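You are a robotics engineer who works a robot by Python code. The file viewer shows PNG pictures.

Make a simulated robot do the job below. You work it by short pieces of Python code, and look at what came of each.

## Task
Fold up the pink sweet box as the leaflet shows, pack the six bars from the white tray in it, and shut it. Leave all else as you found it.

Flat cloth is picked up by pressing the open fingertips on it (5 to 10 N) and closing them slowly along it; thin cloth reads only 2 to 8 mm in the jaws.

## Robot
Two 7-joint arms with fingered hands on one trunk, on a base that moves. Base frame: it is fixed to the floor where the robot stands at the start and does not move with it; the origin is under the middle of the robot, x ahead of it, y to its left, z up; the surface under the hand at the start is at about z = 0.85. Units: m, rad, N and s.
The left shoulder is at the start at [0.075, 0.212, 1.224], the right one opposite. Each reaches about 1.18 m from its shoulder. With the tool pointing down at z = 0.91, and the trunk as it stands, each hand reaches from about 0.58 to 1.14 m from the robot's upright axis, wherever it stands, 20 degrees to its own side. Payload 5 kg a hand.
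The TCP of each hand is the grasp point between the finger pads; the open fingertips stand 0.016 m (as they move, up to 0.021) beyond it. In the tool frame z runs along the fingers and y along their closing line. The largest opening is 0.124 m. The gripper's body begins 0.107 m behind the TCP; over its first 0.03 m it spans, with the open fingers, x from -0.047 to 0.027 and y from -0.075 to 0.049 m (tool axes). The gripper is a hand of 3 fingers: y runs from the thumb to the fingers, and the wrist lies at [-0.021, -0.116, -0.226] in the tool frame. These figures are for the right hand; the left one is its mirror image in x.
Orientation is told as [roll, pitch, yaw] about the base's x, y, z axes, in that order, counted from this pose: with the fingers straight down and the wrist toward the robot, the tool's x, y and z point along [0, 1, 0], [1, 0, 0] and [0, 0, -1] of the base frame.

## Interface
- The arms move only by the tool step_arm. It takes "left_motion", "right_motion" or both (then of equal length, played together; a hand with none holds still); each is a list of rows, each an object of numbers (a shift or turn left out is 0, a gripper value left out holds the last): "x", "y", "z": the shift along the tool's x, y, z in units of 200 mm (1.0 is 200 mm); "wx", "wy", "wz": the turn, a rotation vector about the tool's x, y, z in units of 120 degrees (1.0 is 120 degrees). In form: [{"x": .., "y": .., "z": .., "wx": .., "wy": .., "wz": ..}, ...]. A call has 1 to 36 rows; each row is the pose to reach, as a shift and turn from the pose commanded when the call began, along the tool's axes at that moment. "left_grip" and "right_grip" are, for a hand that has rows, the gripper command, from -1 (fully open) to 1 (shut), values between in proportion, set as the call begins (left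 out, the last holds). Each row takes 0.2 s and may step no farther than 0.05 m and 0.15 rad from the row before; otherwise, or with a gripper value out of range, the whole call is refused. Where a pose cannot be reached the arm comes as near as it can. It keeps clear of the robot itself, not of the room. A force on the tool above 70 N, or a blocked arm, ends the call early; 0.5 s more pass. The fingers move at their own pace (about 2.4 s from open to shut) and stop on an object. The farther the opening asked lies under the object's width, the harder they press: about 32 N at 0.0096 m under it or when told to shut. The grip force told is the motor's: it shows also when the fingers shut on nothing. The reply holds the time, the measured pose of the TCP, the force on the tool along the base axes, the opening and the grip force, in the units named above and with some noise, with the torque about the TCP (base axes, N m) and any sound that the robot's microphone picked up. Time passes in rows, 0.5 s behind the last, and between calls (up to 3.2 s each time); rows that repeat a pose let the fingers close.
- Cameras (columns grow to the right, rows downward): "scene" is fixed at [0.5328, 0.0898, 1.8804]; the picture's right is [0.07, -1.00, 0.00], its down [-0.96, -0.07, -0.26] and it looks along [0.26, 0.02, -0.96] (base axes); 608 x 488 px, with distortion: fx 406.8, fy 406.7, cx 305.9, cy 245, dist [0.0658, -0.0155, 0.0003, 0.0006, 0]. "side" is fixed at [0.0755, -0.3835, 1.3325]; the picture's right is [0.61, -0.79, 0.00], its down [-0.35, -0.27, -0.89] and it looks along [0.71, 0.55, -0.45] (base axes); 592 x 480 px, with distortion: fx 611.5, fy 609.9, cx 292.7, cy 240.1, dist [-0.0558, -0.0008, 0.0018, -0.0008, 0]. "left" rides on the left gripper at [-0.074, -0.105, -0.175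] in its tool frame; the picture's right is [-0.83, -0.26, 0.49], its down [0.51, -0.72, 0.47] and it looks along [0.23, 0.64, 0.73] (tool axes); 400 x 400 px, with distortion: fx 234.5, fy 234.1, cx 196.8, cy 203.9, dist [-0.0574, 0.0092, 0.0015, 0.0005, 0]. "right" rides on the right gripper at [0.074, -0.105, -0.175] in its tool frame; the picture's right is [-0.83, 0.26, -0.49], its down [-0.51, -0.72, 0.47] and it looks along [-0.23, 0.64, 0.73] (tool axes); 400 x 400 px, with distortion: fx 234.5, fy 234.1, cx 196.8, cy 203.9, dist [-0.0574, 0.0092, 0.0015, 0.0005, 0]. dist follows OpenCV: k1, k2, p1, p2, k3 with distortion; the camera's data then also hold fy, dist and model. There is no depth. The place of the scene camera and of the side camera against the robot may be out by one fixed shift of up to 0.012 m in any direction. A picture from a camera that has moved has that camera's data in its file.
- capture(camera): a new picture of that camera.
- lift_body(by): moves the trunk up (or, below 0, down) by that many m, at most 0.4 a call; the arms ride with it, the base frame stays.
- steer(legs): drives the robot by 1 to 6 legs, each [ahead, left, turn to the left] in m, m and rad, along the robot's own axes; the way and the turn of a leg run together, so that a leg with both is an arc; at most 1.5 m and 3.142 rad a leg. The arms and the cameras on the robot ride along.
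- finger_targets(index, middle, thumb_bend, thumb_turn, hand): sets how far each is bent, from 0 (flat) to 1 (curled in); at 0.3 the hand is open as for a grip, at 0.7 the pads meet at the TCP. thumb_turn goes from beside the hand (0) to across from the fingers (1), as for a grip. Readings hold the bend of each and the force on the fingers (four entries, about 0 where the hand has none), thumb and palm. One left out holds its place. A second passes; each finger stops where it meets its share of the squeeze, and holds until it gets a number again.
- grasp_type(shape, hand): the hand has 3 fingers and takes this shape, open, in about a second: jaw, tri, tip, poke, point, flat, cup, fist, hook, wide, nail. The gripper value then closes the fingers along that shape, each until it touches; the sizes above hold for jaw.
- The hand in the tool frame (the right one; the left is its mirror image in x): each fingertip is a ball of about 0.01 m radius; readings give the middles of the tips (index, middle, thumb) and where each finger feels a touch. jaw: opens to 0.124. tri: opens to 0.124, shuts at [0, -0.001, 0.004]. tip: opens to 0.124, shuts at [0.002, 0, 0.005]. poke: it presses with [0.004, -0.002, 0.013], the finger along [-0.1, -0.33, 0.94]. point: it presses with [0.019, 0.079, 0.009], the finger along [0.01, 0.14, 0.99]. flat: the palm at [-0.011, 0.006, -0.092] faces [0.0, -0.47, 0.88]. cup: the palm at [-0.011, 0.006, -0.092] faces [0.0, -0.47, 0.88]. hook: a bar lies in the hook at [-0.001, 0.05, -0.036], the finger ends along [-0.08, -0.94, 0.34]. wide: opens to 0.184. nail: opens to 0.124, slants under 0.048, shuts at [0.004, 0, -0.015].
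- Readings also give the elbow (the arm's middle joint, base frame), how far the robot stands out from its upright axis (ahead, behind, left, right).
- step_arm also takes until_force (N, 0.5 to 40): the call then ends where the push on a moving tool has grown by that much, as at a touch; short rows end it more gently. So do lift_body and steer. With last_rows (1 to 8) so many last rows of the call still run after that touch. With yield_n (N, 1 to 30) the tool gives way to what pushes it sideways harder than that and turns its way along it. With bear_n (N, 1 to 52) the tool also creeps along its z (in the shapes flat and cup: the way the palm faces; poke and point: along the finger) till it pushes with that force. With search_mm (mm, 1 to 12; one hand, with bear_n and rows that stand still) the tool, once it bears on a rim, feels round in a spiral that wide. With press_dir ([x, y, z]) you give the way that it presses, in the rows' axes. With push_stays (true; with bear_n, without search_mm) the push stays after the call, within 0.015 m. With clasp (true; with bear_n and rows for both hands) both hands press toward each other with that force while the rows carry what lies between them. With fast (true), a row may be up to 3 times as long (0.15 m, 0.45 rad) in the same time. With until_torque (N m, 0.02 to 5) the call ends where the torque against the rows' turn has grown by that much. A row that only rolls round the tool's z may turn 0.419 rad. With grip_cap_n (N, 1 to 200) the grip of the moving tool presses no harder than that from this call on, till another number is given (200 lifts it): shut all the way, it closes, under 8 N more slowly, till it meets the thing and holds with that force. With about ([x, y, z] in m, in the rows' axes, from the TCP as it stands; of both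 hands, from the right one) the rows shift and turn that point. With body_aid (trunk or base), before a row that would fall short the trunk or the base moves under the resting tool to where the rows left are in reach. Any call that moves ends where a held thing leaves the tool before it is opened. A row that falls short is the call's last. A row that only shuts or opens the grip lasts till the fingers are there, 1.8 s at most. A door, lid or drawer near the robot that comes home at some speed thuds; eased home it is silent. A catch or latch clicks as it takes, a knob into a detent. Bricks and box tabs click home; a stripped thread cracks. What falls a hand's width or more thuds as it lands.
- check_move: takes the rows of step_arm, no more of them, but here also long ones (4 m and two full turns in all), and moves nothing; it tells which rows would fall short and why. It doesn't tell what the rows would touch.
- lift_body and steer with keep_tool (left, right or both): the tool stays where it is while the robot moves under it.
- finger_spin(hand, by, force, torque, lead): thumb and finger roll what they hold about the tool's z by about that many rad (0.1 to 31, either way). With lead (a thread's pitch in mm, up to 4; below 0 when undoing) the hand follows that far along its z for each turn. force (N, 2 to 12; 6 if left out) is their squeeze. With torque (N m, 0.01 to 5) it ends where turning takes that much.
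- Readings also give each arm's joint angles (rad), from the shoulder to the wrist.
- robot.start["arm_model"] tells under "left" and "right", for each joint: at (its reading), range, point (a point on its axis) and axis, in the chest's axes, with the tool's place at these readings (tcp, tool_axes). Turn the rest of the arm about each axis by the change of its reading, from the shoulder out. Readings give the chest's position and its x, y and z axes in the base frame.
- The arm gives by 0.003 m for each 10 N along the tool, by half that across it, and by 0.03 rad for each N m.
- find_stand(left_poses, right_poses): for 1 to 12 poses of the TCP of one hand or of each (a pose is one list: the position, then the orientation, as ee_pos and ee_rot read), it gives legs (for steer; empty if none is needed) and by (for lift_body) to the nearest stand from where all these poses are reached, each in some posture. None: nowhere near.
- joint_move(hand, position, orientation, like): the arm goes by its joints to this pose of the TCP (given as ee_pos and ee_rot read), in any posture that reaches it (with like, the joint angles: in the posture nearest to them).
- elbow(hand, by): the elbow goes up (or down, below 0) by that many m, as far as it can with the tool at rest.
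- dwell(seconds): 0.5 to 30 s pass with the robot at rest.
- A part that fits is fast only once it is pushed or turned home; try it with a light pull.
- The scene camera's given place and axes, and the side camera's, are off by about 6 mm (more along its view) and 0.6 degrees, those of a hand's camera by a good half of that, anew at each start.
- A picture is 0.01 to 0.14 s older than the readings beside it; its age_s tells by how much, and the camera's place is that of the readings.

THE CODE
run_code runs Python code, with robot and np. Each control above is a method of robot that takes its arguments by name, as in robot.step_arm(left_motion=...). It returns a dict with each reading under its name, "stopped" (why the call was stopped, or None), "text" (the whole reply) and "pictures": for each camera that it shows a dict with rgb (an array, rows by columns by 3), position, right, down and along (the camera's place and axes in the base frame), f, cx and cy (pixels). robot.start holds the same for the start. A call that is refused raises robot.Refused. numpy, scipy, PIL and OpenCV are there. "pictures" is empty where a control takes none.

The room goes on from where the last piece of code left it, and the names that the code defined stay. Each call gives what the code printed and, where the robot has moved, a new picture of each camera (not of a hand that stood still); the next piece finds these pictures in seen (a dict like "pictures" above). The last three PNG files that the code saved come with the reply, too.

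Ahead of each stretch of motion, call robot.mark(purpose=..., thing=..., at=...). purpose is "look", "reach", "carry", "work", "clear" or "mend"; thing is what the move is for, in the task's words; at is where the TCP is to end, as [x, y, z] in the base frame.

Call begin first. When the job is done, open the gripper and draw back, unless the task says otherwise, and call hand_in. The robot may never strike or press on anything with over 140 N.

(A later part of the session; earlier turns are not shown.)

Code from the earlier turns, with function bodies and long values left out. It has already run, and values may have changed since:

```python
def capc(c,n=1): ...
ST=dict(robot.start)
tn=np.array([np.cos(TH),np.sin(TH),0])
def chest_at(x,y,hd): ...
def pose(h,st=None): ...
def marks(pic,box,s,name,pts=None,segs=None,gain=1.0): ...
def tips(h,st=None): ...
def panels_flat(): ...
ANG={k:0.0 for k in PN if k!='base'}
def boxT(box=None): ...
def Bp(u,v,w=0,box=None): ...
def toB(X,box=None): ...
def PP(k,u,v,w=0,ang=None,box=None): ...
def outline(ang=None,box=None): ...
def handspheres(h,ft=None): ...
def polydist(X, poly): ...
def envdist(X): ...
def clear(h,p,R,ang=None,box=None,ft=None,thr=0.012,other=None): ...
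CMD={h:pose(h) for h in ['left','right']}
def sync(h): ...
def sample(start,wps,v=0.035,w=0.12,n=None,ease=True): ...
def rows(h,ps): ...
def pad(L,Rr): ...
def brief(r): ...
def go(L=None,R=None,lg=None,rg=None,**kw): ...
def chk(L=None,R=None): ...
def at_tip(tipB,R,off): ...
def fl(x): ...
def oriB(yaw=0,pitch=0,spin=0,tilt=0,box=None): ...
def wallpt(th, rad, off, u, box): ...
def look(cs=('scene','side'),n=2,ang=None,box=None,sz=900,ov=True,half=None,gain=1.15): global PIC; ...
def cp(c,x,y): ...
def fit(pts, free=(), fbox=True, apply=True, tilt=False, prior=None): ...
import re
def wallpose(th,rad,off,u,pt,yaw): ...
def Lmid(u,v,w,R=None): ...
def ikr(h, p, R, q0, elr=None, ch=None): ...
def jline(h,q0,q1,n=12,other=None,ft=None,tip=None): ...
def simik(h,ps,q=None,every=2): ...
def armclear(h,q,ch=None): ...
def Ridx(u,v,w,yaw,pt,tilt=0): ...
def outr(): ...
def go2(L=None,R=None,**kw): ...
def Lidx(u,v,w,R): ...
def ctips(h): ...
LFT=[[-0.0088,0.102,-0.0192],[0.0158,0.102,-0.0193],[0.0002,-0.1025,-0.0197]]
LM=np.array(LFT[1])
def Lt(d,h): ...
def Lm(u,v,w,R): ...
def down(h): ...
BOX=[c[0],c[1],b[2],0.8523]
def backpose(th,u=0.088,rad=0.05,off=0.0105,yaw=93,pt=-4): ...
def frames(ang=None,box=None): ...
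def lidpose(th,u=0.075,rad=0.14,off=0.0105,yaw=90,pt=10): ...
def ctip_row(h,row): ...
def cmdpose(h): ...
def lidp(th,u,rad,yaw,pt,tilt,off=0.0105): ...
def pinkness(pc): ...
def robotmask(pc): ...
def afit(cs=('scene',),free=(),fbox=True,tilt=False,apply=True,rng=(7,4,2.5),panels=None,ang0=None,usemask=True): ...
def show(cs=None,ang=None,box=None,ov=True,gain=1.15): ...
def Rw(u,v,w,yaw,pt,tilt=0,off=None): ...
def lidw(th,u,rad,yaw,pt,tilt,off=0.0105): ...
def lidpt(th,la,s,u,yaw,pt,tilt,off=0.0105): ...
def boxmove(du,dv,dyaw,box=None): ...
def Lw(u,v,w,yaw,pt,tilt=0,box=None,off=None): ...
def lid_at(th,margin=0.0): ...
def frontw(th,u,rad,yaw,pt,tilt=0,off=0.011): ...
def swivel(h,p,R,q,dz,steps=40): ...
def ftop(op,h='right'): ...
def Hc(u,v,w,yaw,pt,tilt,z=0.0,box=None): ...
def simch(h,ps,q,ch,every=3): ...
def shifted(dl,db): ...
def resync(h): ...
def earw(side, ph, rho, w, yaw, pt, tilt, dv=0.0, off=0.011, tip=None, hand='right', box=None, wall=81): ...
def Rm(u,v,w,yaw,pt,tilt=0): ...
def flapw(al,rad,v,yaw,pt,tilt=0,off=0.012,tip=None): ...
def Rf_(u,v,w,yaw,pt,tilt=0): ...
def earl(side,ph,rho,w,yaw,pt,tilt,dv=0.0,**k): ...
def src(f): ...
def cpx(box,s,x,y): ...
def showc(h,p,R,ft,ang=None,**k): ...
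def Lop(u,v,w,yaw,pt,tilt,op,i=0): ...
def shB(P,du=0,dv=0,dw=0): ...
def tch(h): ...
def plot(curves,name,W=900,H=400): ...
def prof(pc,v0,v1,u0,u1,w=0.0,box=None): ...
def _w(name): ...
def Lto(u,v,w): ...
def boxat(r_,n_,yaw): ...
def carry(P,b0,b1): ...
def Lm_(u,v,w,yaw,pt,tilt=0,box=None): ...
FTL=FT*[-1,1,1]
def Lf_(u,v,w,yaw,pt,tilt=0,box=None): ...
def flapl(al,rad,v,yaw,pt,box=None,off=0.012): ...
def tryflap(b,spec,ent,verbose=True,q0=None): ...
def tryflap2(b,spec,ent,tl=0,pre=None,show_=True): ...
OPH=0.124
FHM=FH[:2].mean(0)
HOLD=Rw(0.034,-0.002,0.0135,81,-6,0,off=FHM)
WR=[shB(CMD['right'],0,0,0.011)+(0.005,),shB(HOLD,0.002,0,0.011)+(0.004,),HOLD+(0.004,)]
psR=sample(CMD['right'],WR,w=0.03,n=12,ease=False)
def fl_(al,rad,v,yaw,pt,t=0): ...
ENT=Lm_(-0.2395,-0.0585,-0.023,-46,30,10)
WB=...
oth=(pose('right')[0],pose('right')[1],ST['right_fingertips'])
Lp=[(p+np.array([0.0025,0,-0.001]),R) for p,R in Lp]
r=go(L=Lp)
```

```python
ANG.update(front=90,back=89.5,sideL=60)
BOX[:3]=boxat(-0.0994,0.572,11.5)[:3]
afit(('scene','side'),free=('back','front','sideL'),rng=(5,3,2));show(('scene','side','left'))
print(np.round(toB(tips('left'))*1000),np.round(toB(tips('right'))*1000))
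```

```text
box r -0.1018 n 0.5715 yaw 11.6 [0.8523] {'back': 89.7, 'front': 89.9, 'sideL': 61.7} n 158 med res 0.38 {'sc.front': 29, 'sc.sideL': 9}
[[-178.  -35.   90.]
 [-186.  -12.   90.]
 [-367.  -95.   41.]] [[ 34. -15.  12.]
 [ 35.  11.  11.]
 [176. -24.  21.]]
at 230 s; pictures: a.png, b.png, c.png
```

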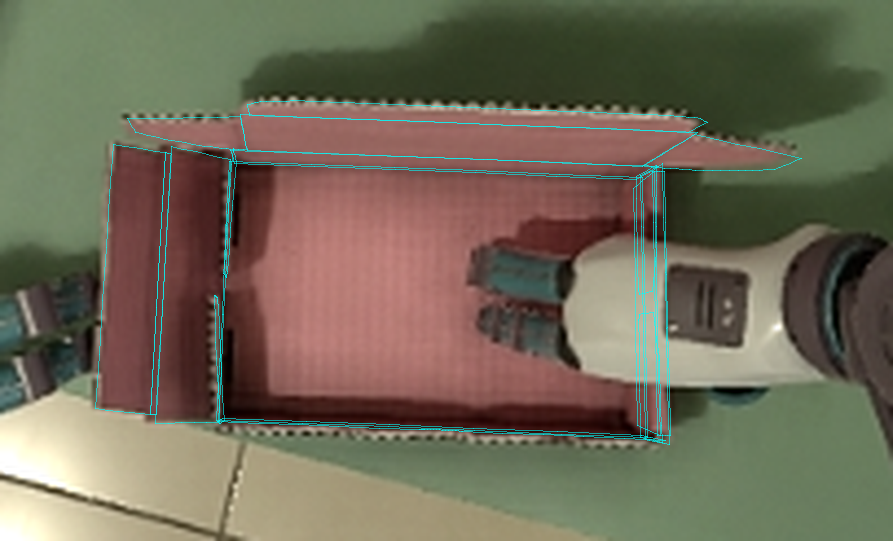

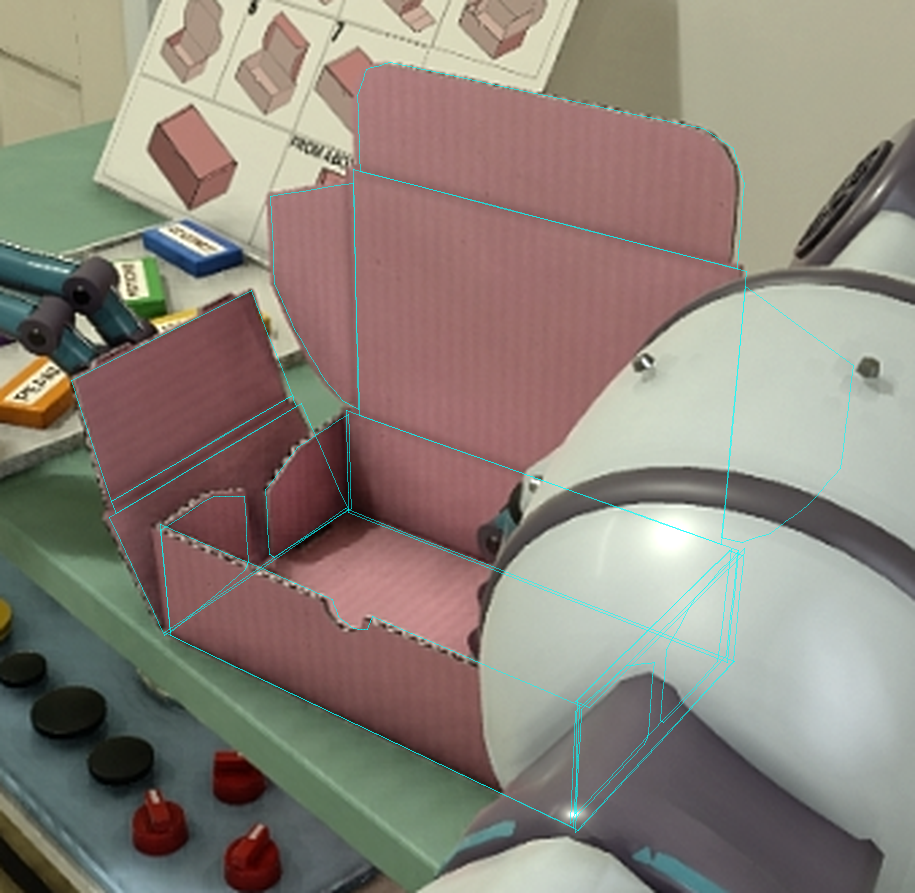

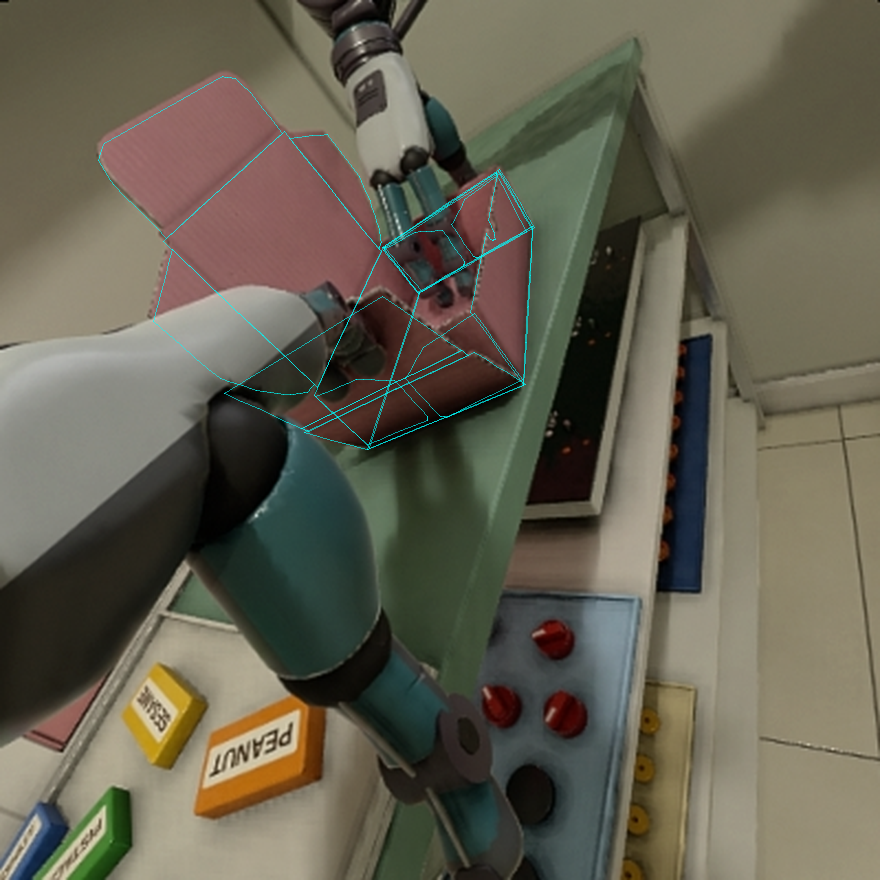

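```python
V0=0.002
c1=Lf_(-0.137,-0.004,0.102,-84,21)
Lp1=sample(CMD['left'],[c1],n=16,ease=False)
oth=(pose('right')[0],pose('right')[1],ST['right_fingertips'])
for i in(0,3,6,9,12,15):
    op=max(0.184-0.05*0.2*(i+1),0.024);a=Lp1[i];print(i,round(op,3),np.round(toB(a[0]+np.array(ftop(op,'left'))@a[1].T),3).tolist(),{k:v for k,v in clear('left',*a,ft=ftop(op,'left'),thr=0.02,other=oth).items() if not any(s in k for s in('inner','spine','side'))})
q=simik('left',Lp1,every=5)
WD=[Lf_(-0.122,-0.002,0.103,-86,21),Lf_(-0.103,0,0.099,-87,19),Lf_(-0.09,V0,0.089,-88,15),Lf_(-0.0855,V0,0.0755,-89,11)]
Lp2=sample(c1,WD,v=0.009,ease=False)
WD2=[Lf_(-0.0855,V0,0.058,-90,6),Lf_(-0.085,V0,0.04,-90,-1),Lf_(-0.085,V0,0.024,-90,-7)]
Lp3=sample(Lp2[-1],WD2,v=0.0075,ease=False)
for a in (Lp2+Lp3)[::2]+[Lp3[-1]]: print(np.round(toB(a[0]+FTL@a[1].T),3).tolist(),{k:v for k,v in clear('left',*a,ft=FTL,thr=0.02,other=oth).items() if not any(s in k for s in('inner','spine','side','ear'))})
q=simik('left',Lp2+Lp3,q=q,every=5)
```

```text
0 0.174 [[-0.172, -0.034, 0.089], [-0.18, -0.011, 0.09], [-0.352, -0.088, 0.042]] {}
3 0.144 [[-0.162, -0.032, 0.085], [-0.17, -0.008, 0.086], [-0.317, -0.069, 0.042]] {}
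6 0.114 [[-0.154, -0.03, 0.084], [-0.16, -0.006, 0.085], [-0.281, -0.052, 0.047]] {}
9 0.084 [[-0.147, -0.027, 0.087], [-0.152, -0.002, 0.088], [-0.245, -0.037, 0.056]] {}
12 0.054 [[-0.14, -0.022, 0.093], [-0.144, 0.002, 0.093], [-0.211, -0.024, 0.069]] {}
15 0.024 [[-0.135, -0.017, 0.1], [-0.138, 0.008, 0.1], [-0.177, -0.012, 0.085]] {}
0 [ 1.2   1.03 -1.47  2.04  1.   -0.46  0.08] 0.0 el -0.85 0.15 1.21 {}
5 [ 1.29  0.97 -1.53  1.98  1.23 -0.41 -0.12] 0.0 el -0.83 0.18 1.22 {}
10 [ 1.34  0.91 -1.55  1.9   1.5  -0.41 -0.38] 0.0 el -0.81 0.21 1.22 {}
15 [ 1.33  0.84 -1.49  1.81  1.74 -0.46 -0.62] 0.0 el -0.79 0.23 1.21 {}
[[-0.129, -0.015, 0.103], [-0.127, 0.01, 0.103], [-0.17, -0.01, 0.088]] {}
[[-0.111, -0.013, 0.101], [-0.109, 0.011, 0.101], [-0.153, -0.007, 0.088]] {}
[[-0.095, -0.011, 0.093], [-0.092, 0.014, 0.093], [-0.137, -0.004, 0.082]] {}
[[-0.087, -0.01, 0.076], [-0.084, 0.014, 0.075], [-0.13, -0.002, 0.069]] {}
[[-0.087, -0.01, 0.059], [-0.084, 0.014, 0.058], [-0.13, -0.002, 0.056]] {}
[[-0.087, -0.01, 0.042], [-0.083, 0.014, 0.041], [-0.13, -0.002, 0.043]] {}
[[-0.087, -0.01, 0.025], [-0.083, 0.014, 0.023], [-0.129, -0.002, 0.031]] {'index-table': 17.0, 'middle-table': 15.6, 'index-base': 14.7, 'middle-base': 13.3}
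[[-0.087, -0.01, 0.025], [-0.083, 0.014, 0.023], [-0.129, -0.002, 0.031]] {'index-table': 17.0, 'middle-table': 15.6, 'index-base': 14.7, 'middle-base': 13.3}
0 [ 1.33  0.81 -1.48  1.79  1.76 -0.48 -0.65] 0.0 el -0.78 0.24 1.20 {}
5 [ 1.41  0.69 -1.55  1.71  1.68 -0.58 -0.56] 0.0 el -0.73 0.28 1.21 {}
10 [ 1.5   0.57 -1.66  1.63  1.55 -0.74 -0.4 ] 0.0 el -0.69 0.32 1.24 {}
12 [ 1.53  0.52 -1.71  1.59  1.51 -0.81 -0.34] 0.0 el -0.66 0.33 1.24 {}
at 230 s; pictures: none, as the robot has not moved
```

```python
robot.mark(purpose="work",thing="left side wall of the pink sweet box",at=fl(c1[0]))
r=go(L=Lp1[:15]+[c1],lg=1-2*0.024/0.184)
print(ST['left_fingertips'],ST['left_joint angles'])
ANG.update(sideL=84,spineL=4,innerL=4)
look(('scene','side','right'));afit(('scene','side'),free=('back','front'),rng=(5,3,2),panels=['tuck','dustR','dustL','front','sideR','lid','base']);show()
```

```text
t 234.5 stopped: None
  * left_touch: [-, [0.0152, 0.0494, -0.0019], -]
  * right_touch: [-, [-0.0138, 0.0753, 0.0161], -]
  * left joints allow a turn about the tool's z of: [2.793, 0.0]
  left tipsB [[-138, -15, 102], [-140, 10, 102], [-180, -11, 88]] F [0.9, 0.5, 0.0] ff [0.0, 0.7, 0.1, 0.1, 0.0, 0.0] op 0.0222 err [ 1.6  0.9 -0.1] elbow rnz -0.79 0.23 1.20
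  right tipsB [[31, -14, 11], [34, 10, 11], [174, -24, 20]] F [2.6, 2.2, 24.5] ff [0.0, 24.0, 0.1, 0.1, 0.1, 0.0] op 0.1251 err [ 1.1  3.6 -1.1] elbow rnz 0.24 0.18 1.06
[[-0.0083, 0.0212, 0.0049], [0.0166, 0.0217, 0.0052], [-0.0005, -0.0228, 0.0034]] [1.326, 0.836, -1.477, 1.815, 1.738, -0.463, -0.628]
scene crop (243, 274, 440, 396) scale 4.6
side crop (157, 105, 464, 434) scale 2.7
right crop (0, 0, 400, 400) scale 2.2
box r -0.1008 n 0.5709 yaw 12.0 [0.8523] {'back': 89.5, 'front': 90.6} n 123 med res 0.33 {'sc.front': 30}
at 234 s; pictures: scene, left, side, a.png, b.png, c.png
```

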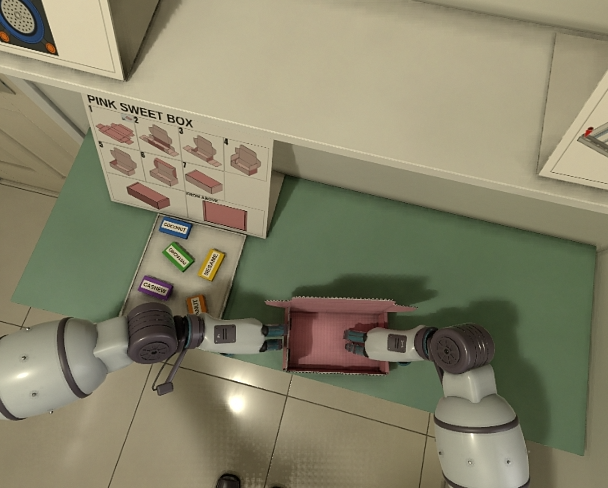

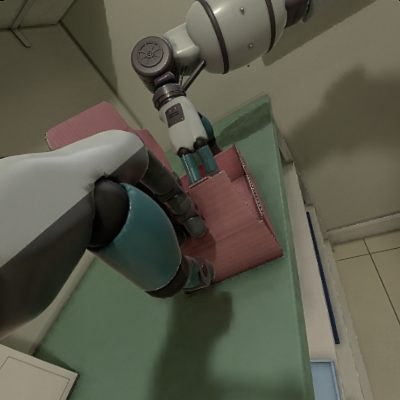

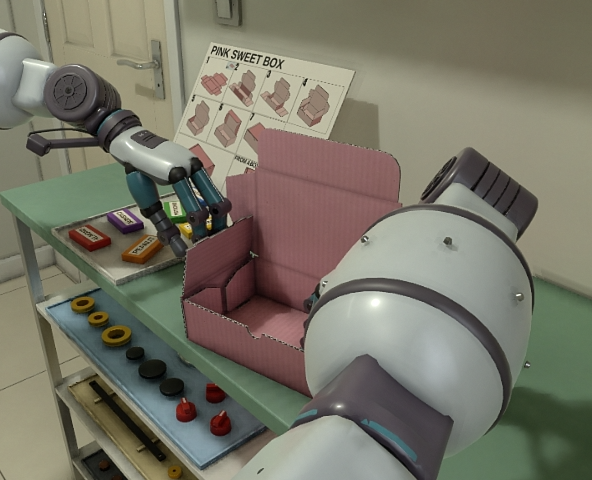

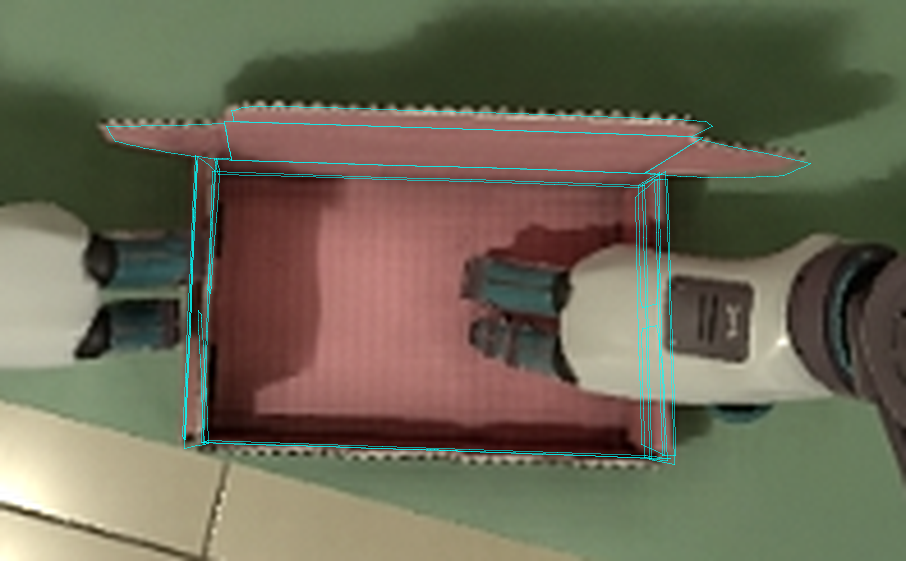

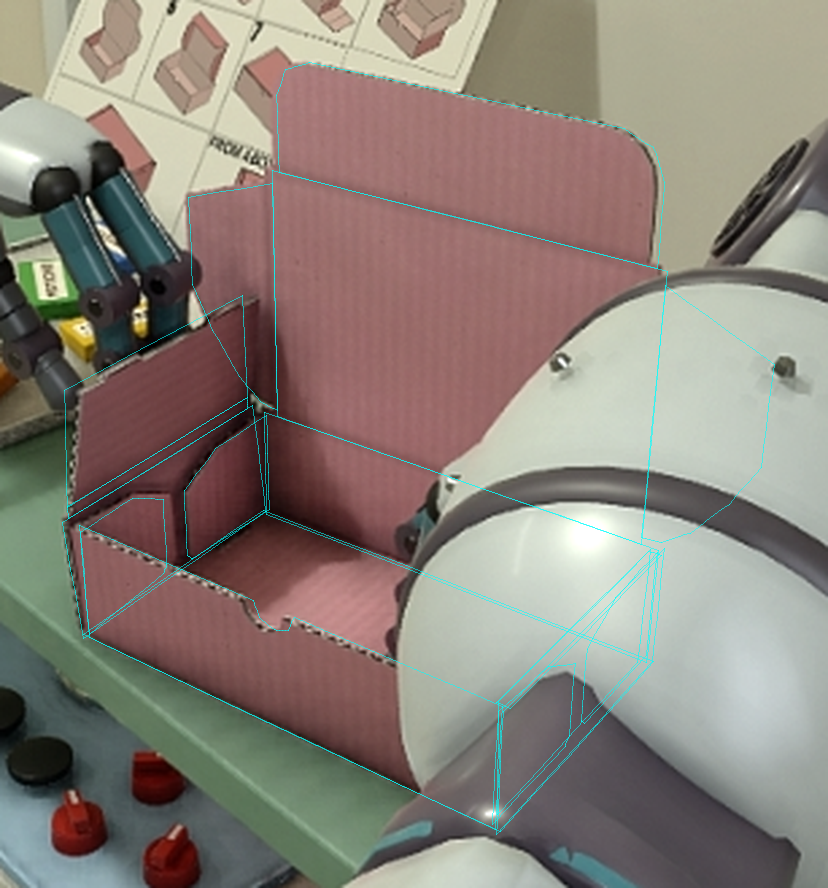

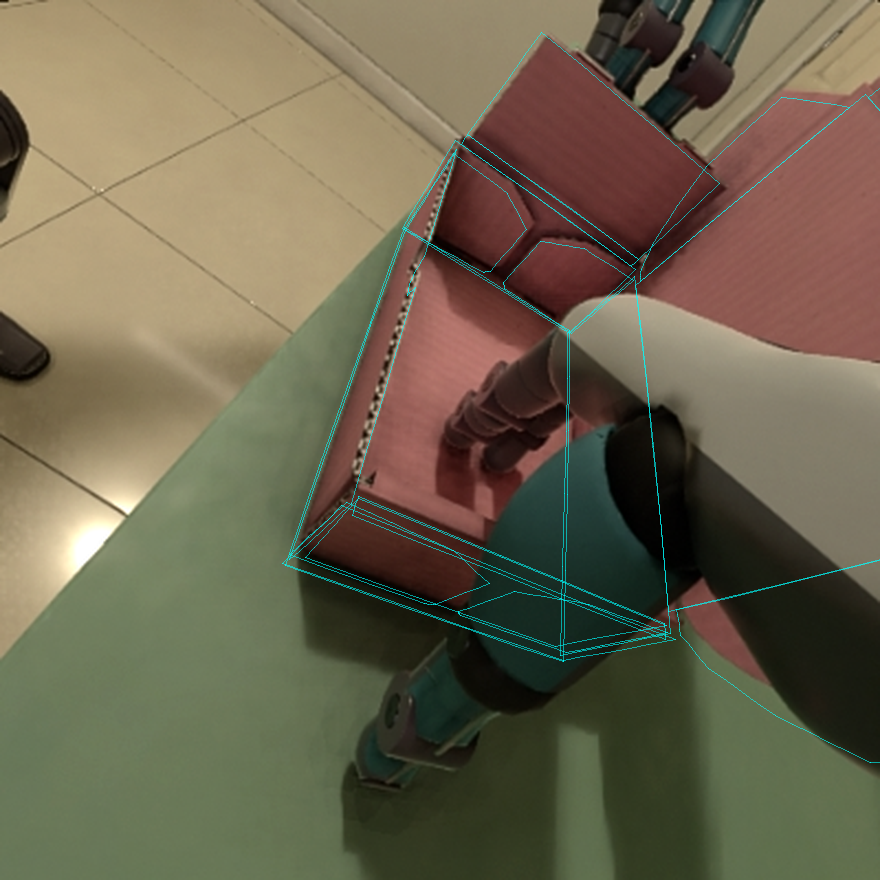

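```python
FTL=np.array(ST['left_fingertips']);FML=FTL[:2].mean(0)
WD=[Lf_(-0.122,-0.001,0.103,-86,21),Lf_(-0.103,0.001,0.099,-87,19),Lf_(-0.09,V0,0.089,-88,15),Lf_(-0.0855,V0,0.0755,-89,11),Lf_(-0.0855,V0,0.064,-90,7.5)]
Lp2=sample(CMD['left'],WD,v=0.009)
robot.mark(purpose="work",thing="left inner wall of the pink sweet box",at=fl(Lf_(-0.085,V0,0.024,-90,-7)[0]))
r=go(L=Lp2)
print(ST['left_fingertips'],tch('left'))
ANG.update(sideL=91,spineL=55,innerL=55)
look(('scene','side','right'));afit(('scene','side'),free=('back','front'),rng=(5,3,2),panels=['tuck','dustR','dustL','front','sideR','lid','base']);show()
```

```text
t 237.0 stopped: None
  * left_touch: [-, [0.0133, 0.0186, 0.0161], [-0.0003, -0.014, 0.0053]]
  * right_touch: [-, [-0.0149, 0.0755, 0.0149], -]
  * left joints allow a turn about the tool's z of: [2.793, -3.142]
  left tipsB [[-85, -10, 65], [-86, 15, 65], [-132, -2, 61]] F [-2.2, 1.3, 2.1] ff [0.0, 2.6, 0.1, 0.1, 1.3, 0.1] op 0.0261 err [0.2 0.8 1.4] elbow rnz -0.71 0.30 1.22
  right tipsB [[30, -14, 11], [33, 11, 11], [173, -25, 19]] F [3.0, 1.5, 24.8] ff [0.1, 24.6, 0.1, 0.0, 0.0, 0.1] op 0.1251 err [ 0.9  3.2 -1.5] elbow rnz 0.24 0.18 1.06
[[-0.0083, 0.023, 0.0059], [0.0166, 0.0217, 0.0052], [-0.0002, -0.024, 0.0034]] [None, [-87.7, 11.5, 54.1], [-121.4, -2.2, 60.5]]
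scene crop (243, 274, 440, 396) scale 4.6
side crop (162, 105, 465, 435) scale 2.7
right crop (0, 0, 400, 400) scale 2.2
box r -0.1048 n 0.5704 yaw 12.0 [0.8523] {'back': 89.6, 'front': 90.2} n 141 med res 0.39 {'sc.front': 29}
at 237 s; pictures: scene, left, side, a.png, b.png, c.png
```

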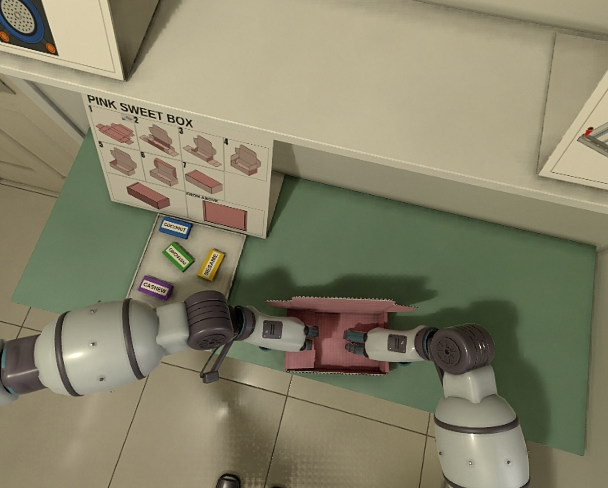

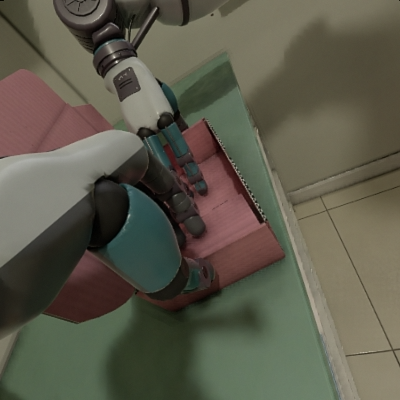

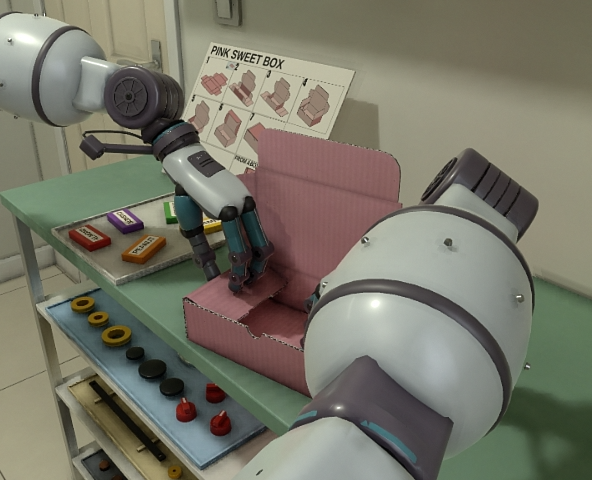

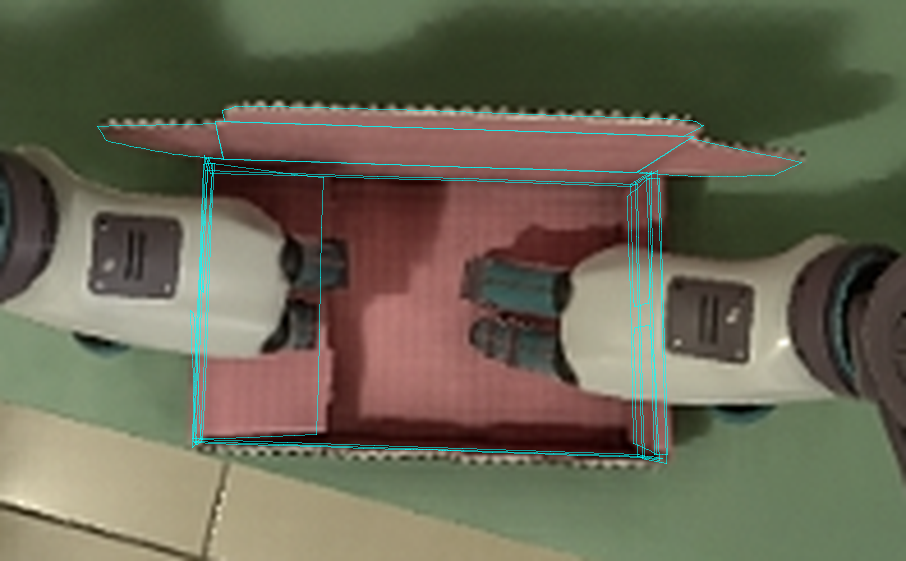

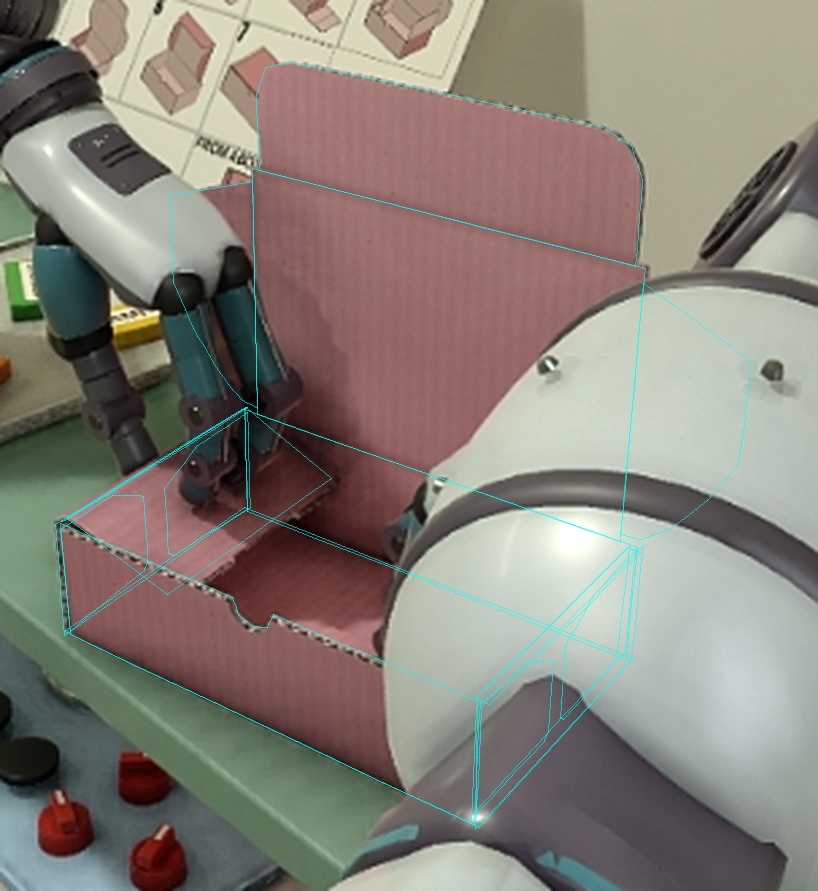

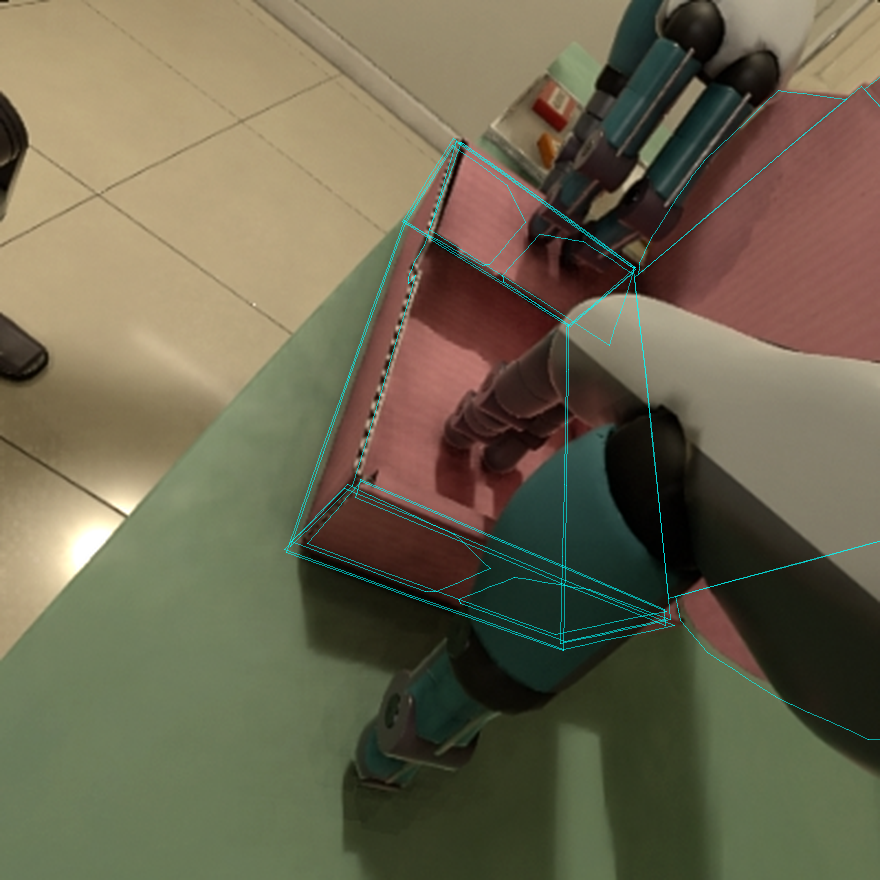

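```python
BOX[:3]=boxat(-0.102,0.5706,12.0)[:3]
WD2=[Lf_(-0.0855,V0,0.052,-90,3.5),Lf_(-0.085,V0,0.038,-90,-2),Lf_(-0.085,V0,0.024,-90,-7)]
Lp3=sample(CMD['left'],WD2,v=0.008)
r=go(L=Lp3)
print(ST['left_fingertips'],tch('left'))
ANG.update(sideL=89,spineL=78,innerL=78)
look(('side','right','left'),ov=False,gain=1.5)
```

```text
t 238.8 stopped: None
  * left_touch: [[-0.0076, 0.013, 0.0098], [0.021, 0.0173, 0.0142], [0.0001, -0.0148, 0.0017]]
  * right_touch: [-, [-0.0146, 0.0754, 0.0154], -]
  * left joints allow a turn about the tool's z of: [2.793, -3.142]
  left tipsB [[-86, -11, 24], [-85, 13, 25], [-130, -3, 32]] F [0.5, 1.5, 1.9] ff [1.8, 0.5, 0.0, 0.0, 3.3, 0.1] op 0.0252 err [-1.  -0.4  1. ] elbow rnz -0.66 0.33 1.24
  right tipsB [[32, -14, 11], [35, 13, 11], [175, -24, 20]] F [2.8, 1.7, 24.1] ff [0.1, 24.1, 0.0, 0.1, 0.1, 0.0] op 0.1253 err [ 1.3  2.3 -0.9] elbow rnz 0.24 0.18 1.06
[[-0.0081, 0.0204, 0.0057], [0.016, 0.0213, 0.0046], [-0.0002, -0.024, 0.0034]] [[-93.6, -10.7, 21.3], [-89.8, 17.9, 16.4], [-120.2, -3.0, 32.7]]
side crop (160, 105, 464, 434) scale 2.7
right crop (0, 0, 400, 400) scale 2.2
left crop (0, 0, 400, 400) scale 2.2
at 239 s; pictures: scene, left, side, a.png, b.png, c.png
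```

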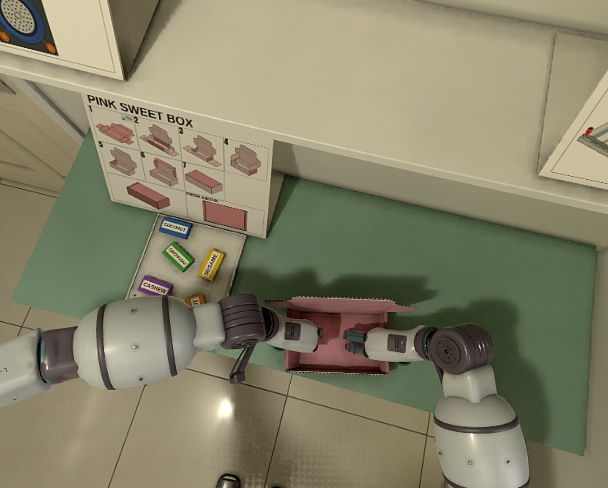

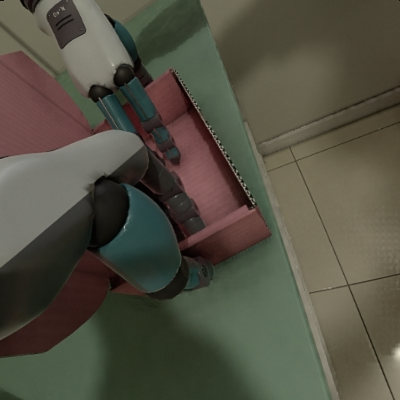

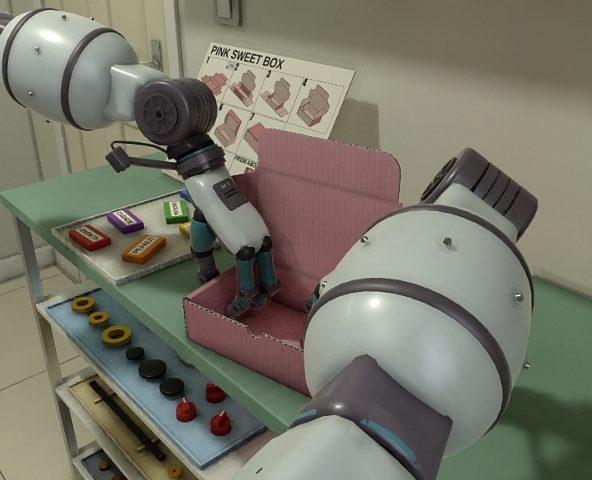

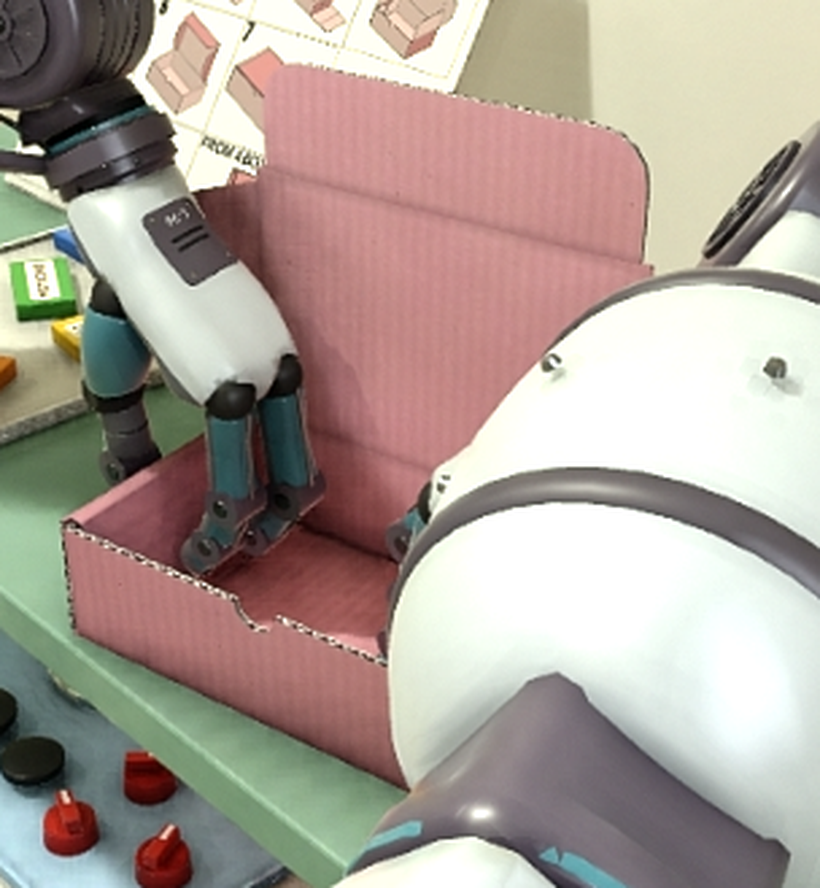

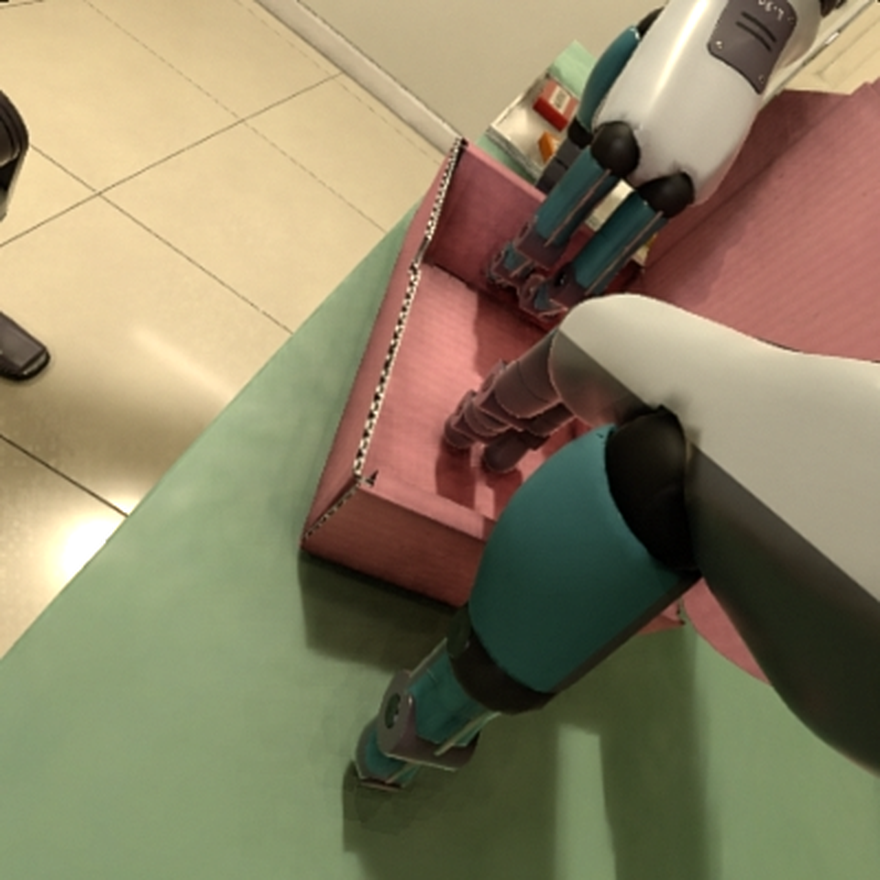

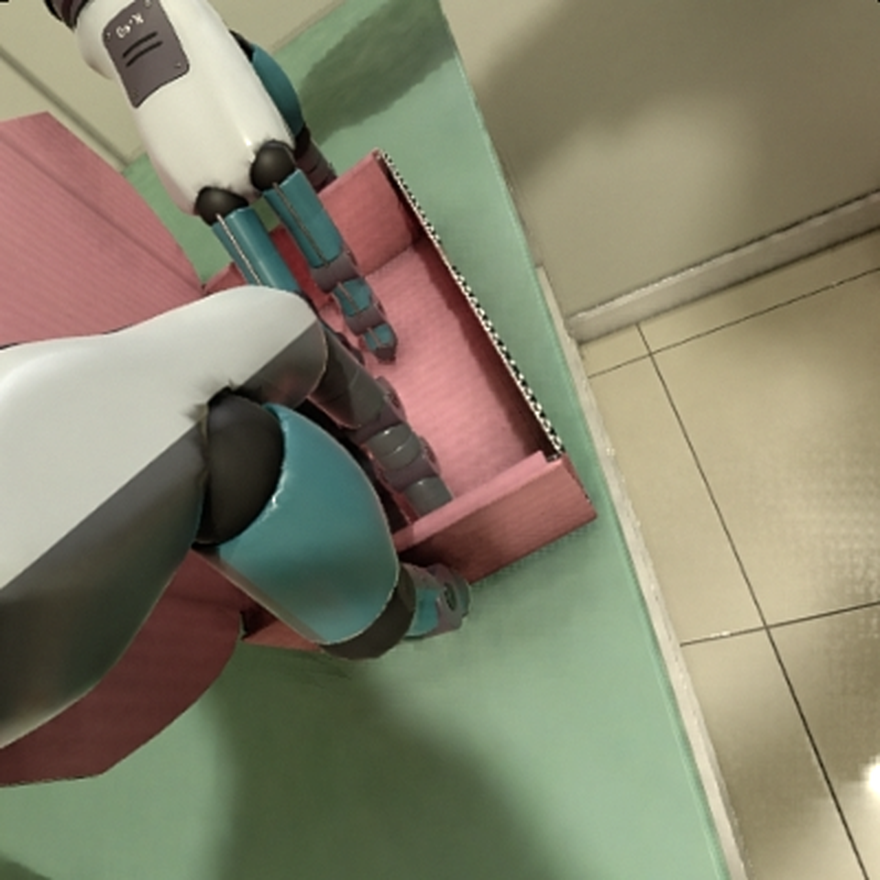

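```python
SV={'rfoot':capc('left',8)}
P=shB(CMD['left'],-0.007,0,-0.001)
ps=[CMD['left']]+sample(CMD['left'],[P],n=3,ease=False)+[P]*2
r=go(L=ps,lg=1.0,grip_cap_n=18)
print(ST['left_fingertips'],tch('left'),ST['left_gripper_force'])
pl=capc('left',8);pr=capc('right',8);SV['l1']=(pl,pr)
marks(pr,(180,55,300,165),7.5,'a.png',gain=2.0)
marks(pl,(160,170,290,280),7.5,'b.png',gain=1.8)
marks(SV['rfoot'],(130,60,230,150),9,'c.png',gain=1.8)
```

```text
t 240.3 stopped: None
  * left_mean force: [-0.65, -5.23, 2.34]
  * left_touch: [[-0.0091, 0.0115, 0.0072], [0.0197, 0.0163, 0.0142], [-0.0007, -0.0108, 0.0022]]
  * right_mean force: [2.54, 1.84, 24.28]
  * right_touch: [-, [-0.0136, 0.0754, 0.0149], -]
  * left joints allow a turn about the tool's z of: [2.618, -3.142]
  left tipsB [[-92, -11, 25], [-91, 13, 25], [-129, -3, 30]] F [-0.1, -5.7, 2.6] ff [10.8, 6.8, 0.1, 0.0, 12.5, 0.1] op 0.0219 err [-0.  -2.6  0.3] elbow rnz -0.67 0.33 1.24
  right tipsB [[33, -14, 12], [36, 11, 11], [176, -24, 20]] F [2.6, 2.1, 24.0] ff [0.1, 24.5, 0.1, 0.0, 0.0, 0.1] op 0.1246 err [ 1.2  1.9 -0.6] elbow rnz 0.24 0.18 1.06
[[-0.0084, 0.0188, 0.004], [0.0151, 0.02, 0.0038], [-0.0004, -0.0191, 0.0033]] [[-99.5, -11.4, 22.4], [-95.5, 17.4, 15.0], [-121.1, -3.0, 29.9]] 18.0
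at 240 s; pictures: scene, left, side, a.png, b.png, c.png
```

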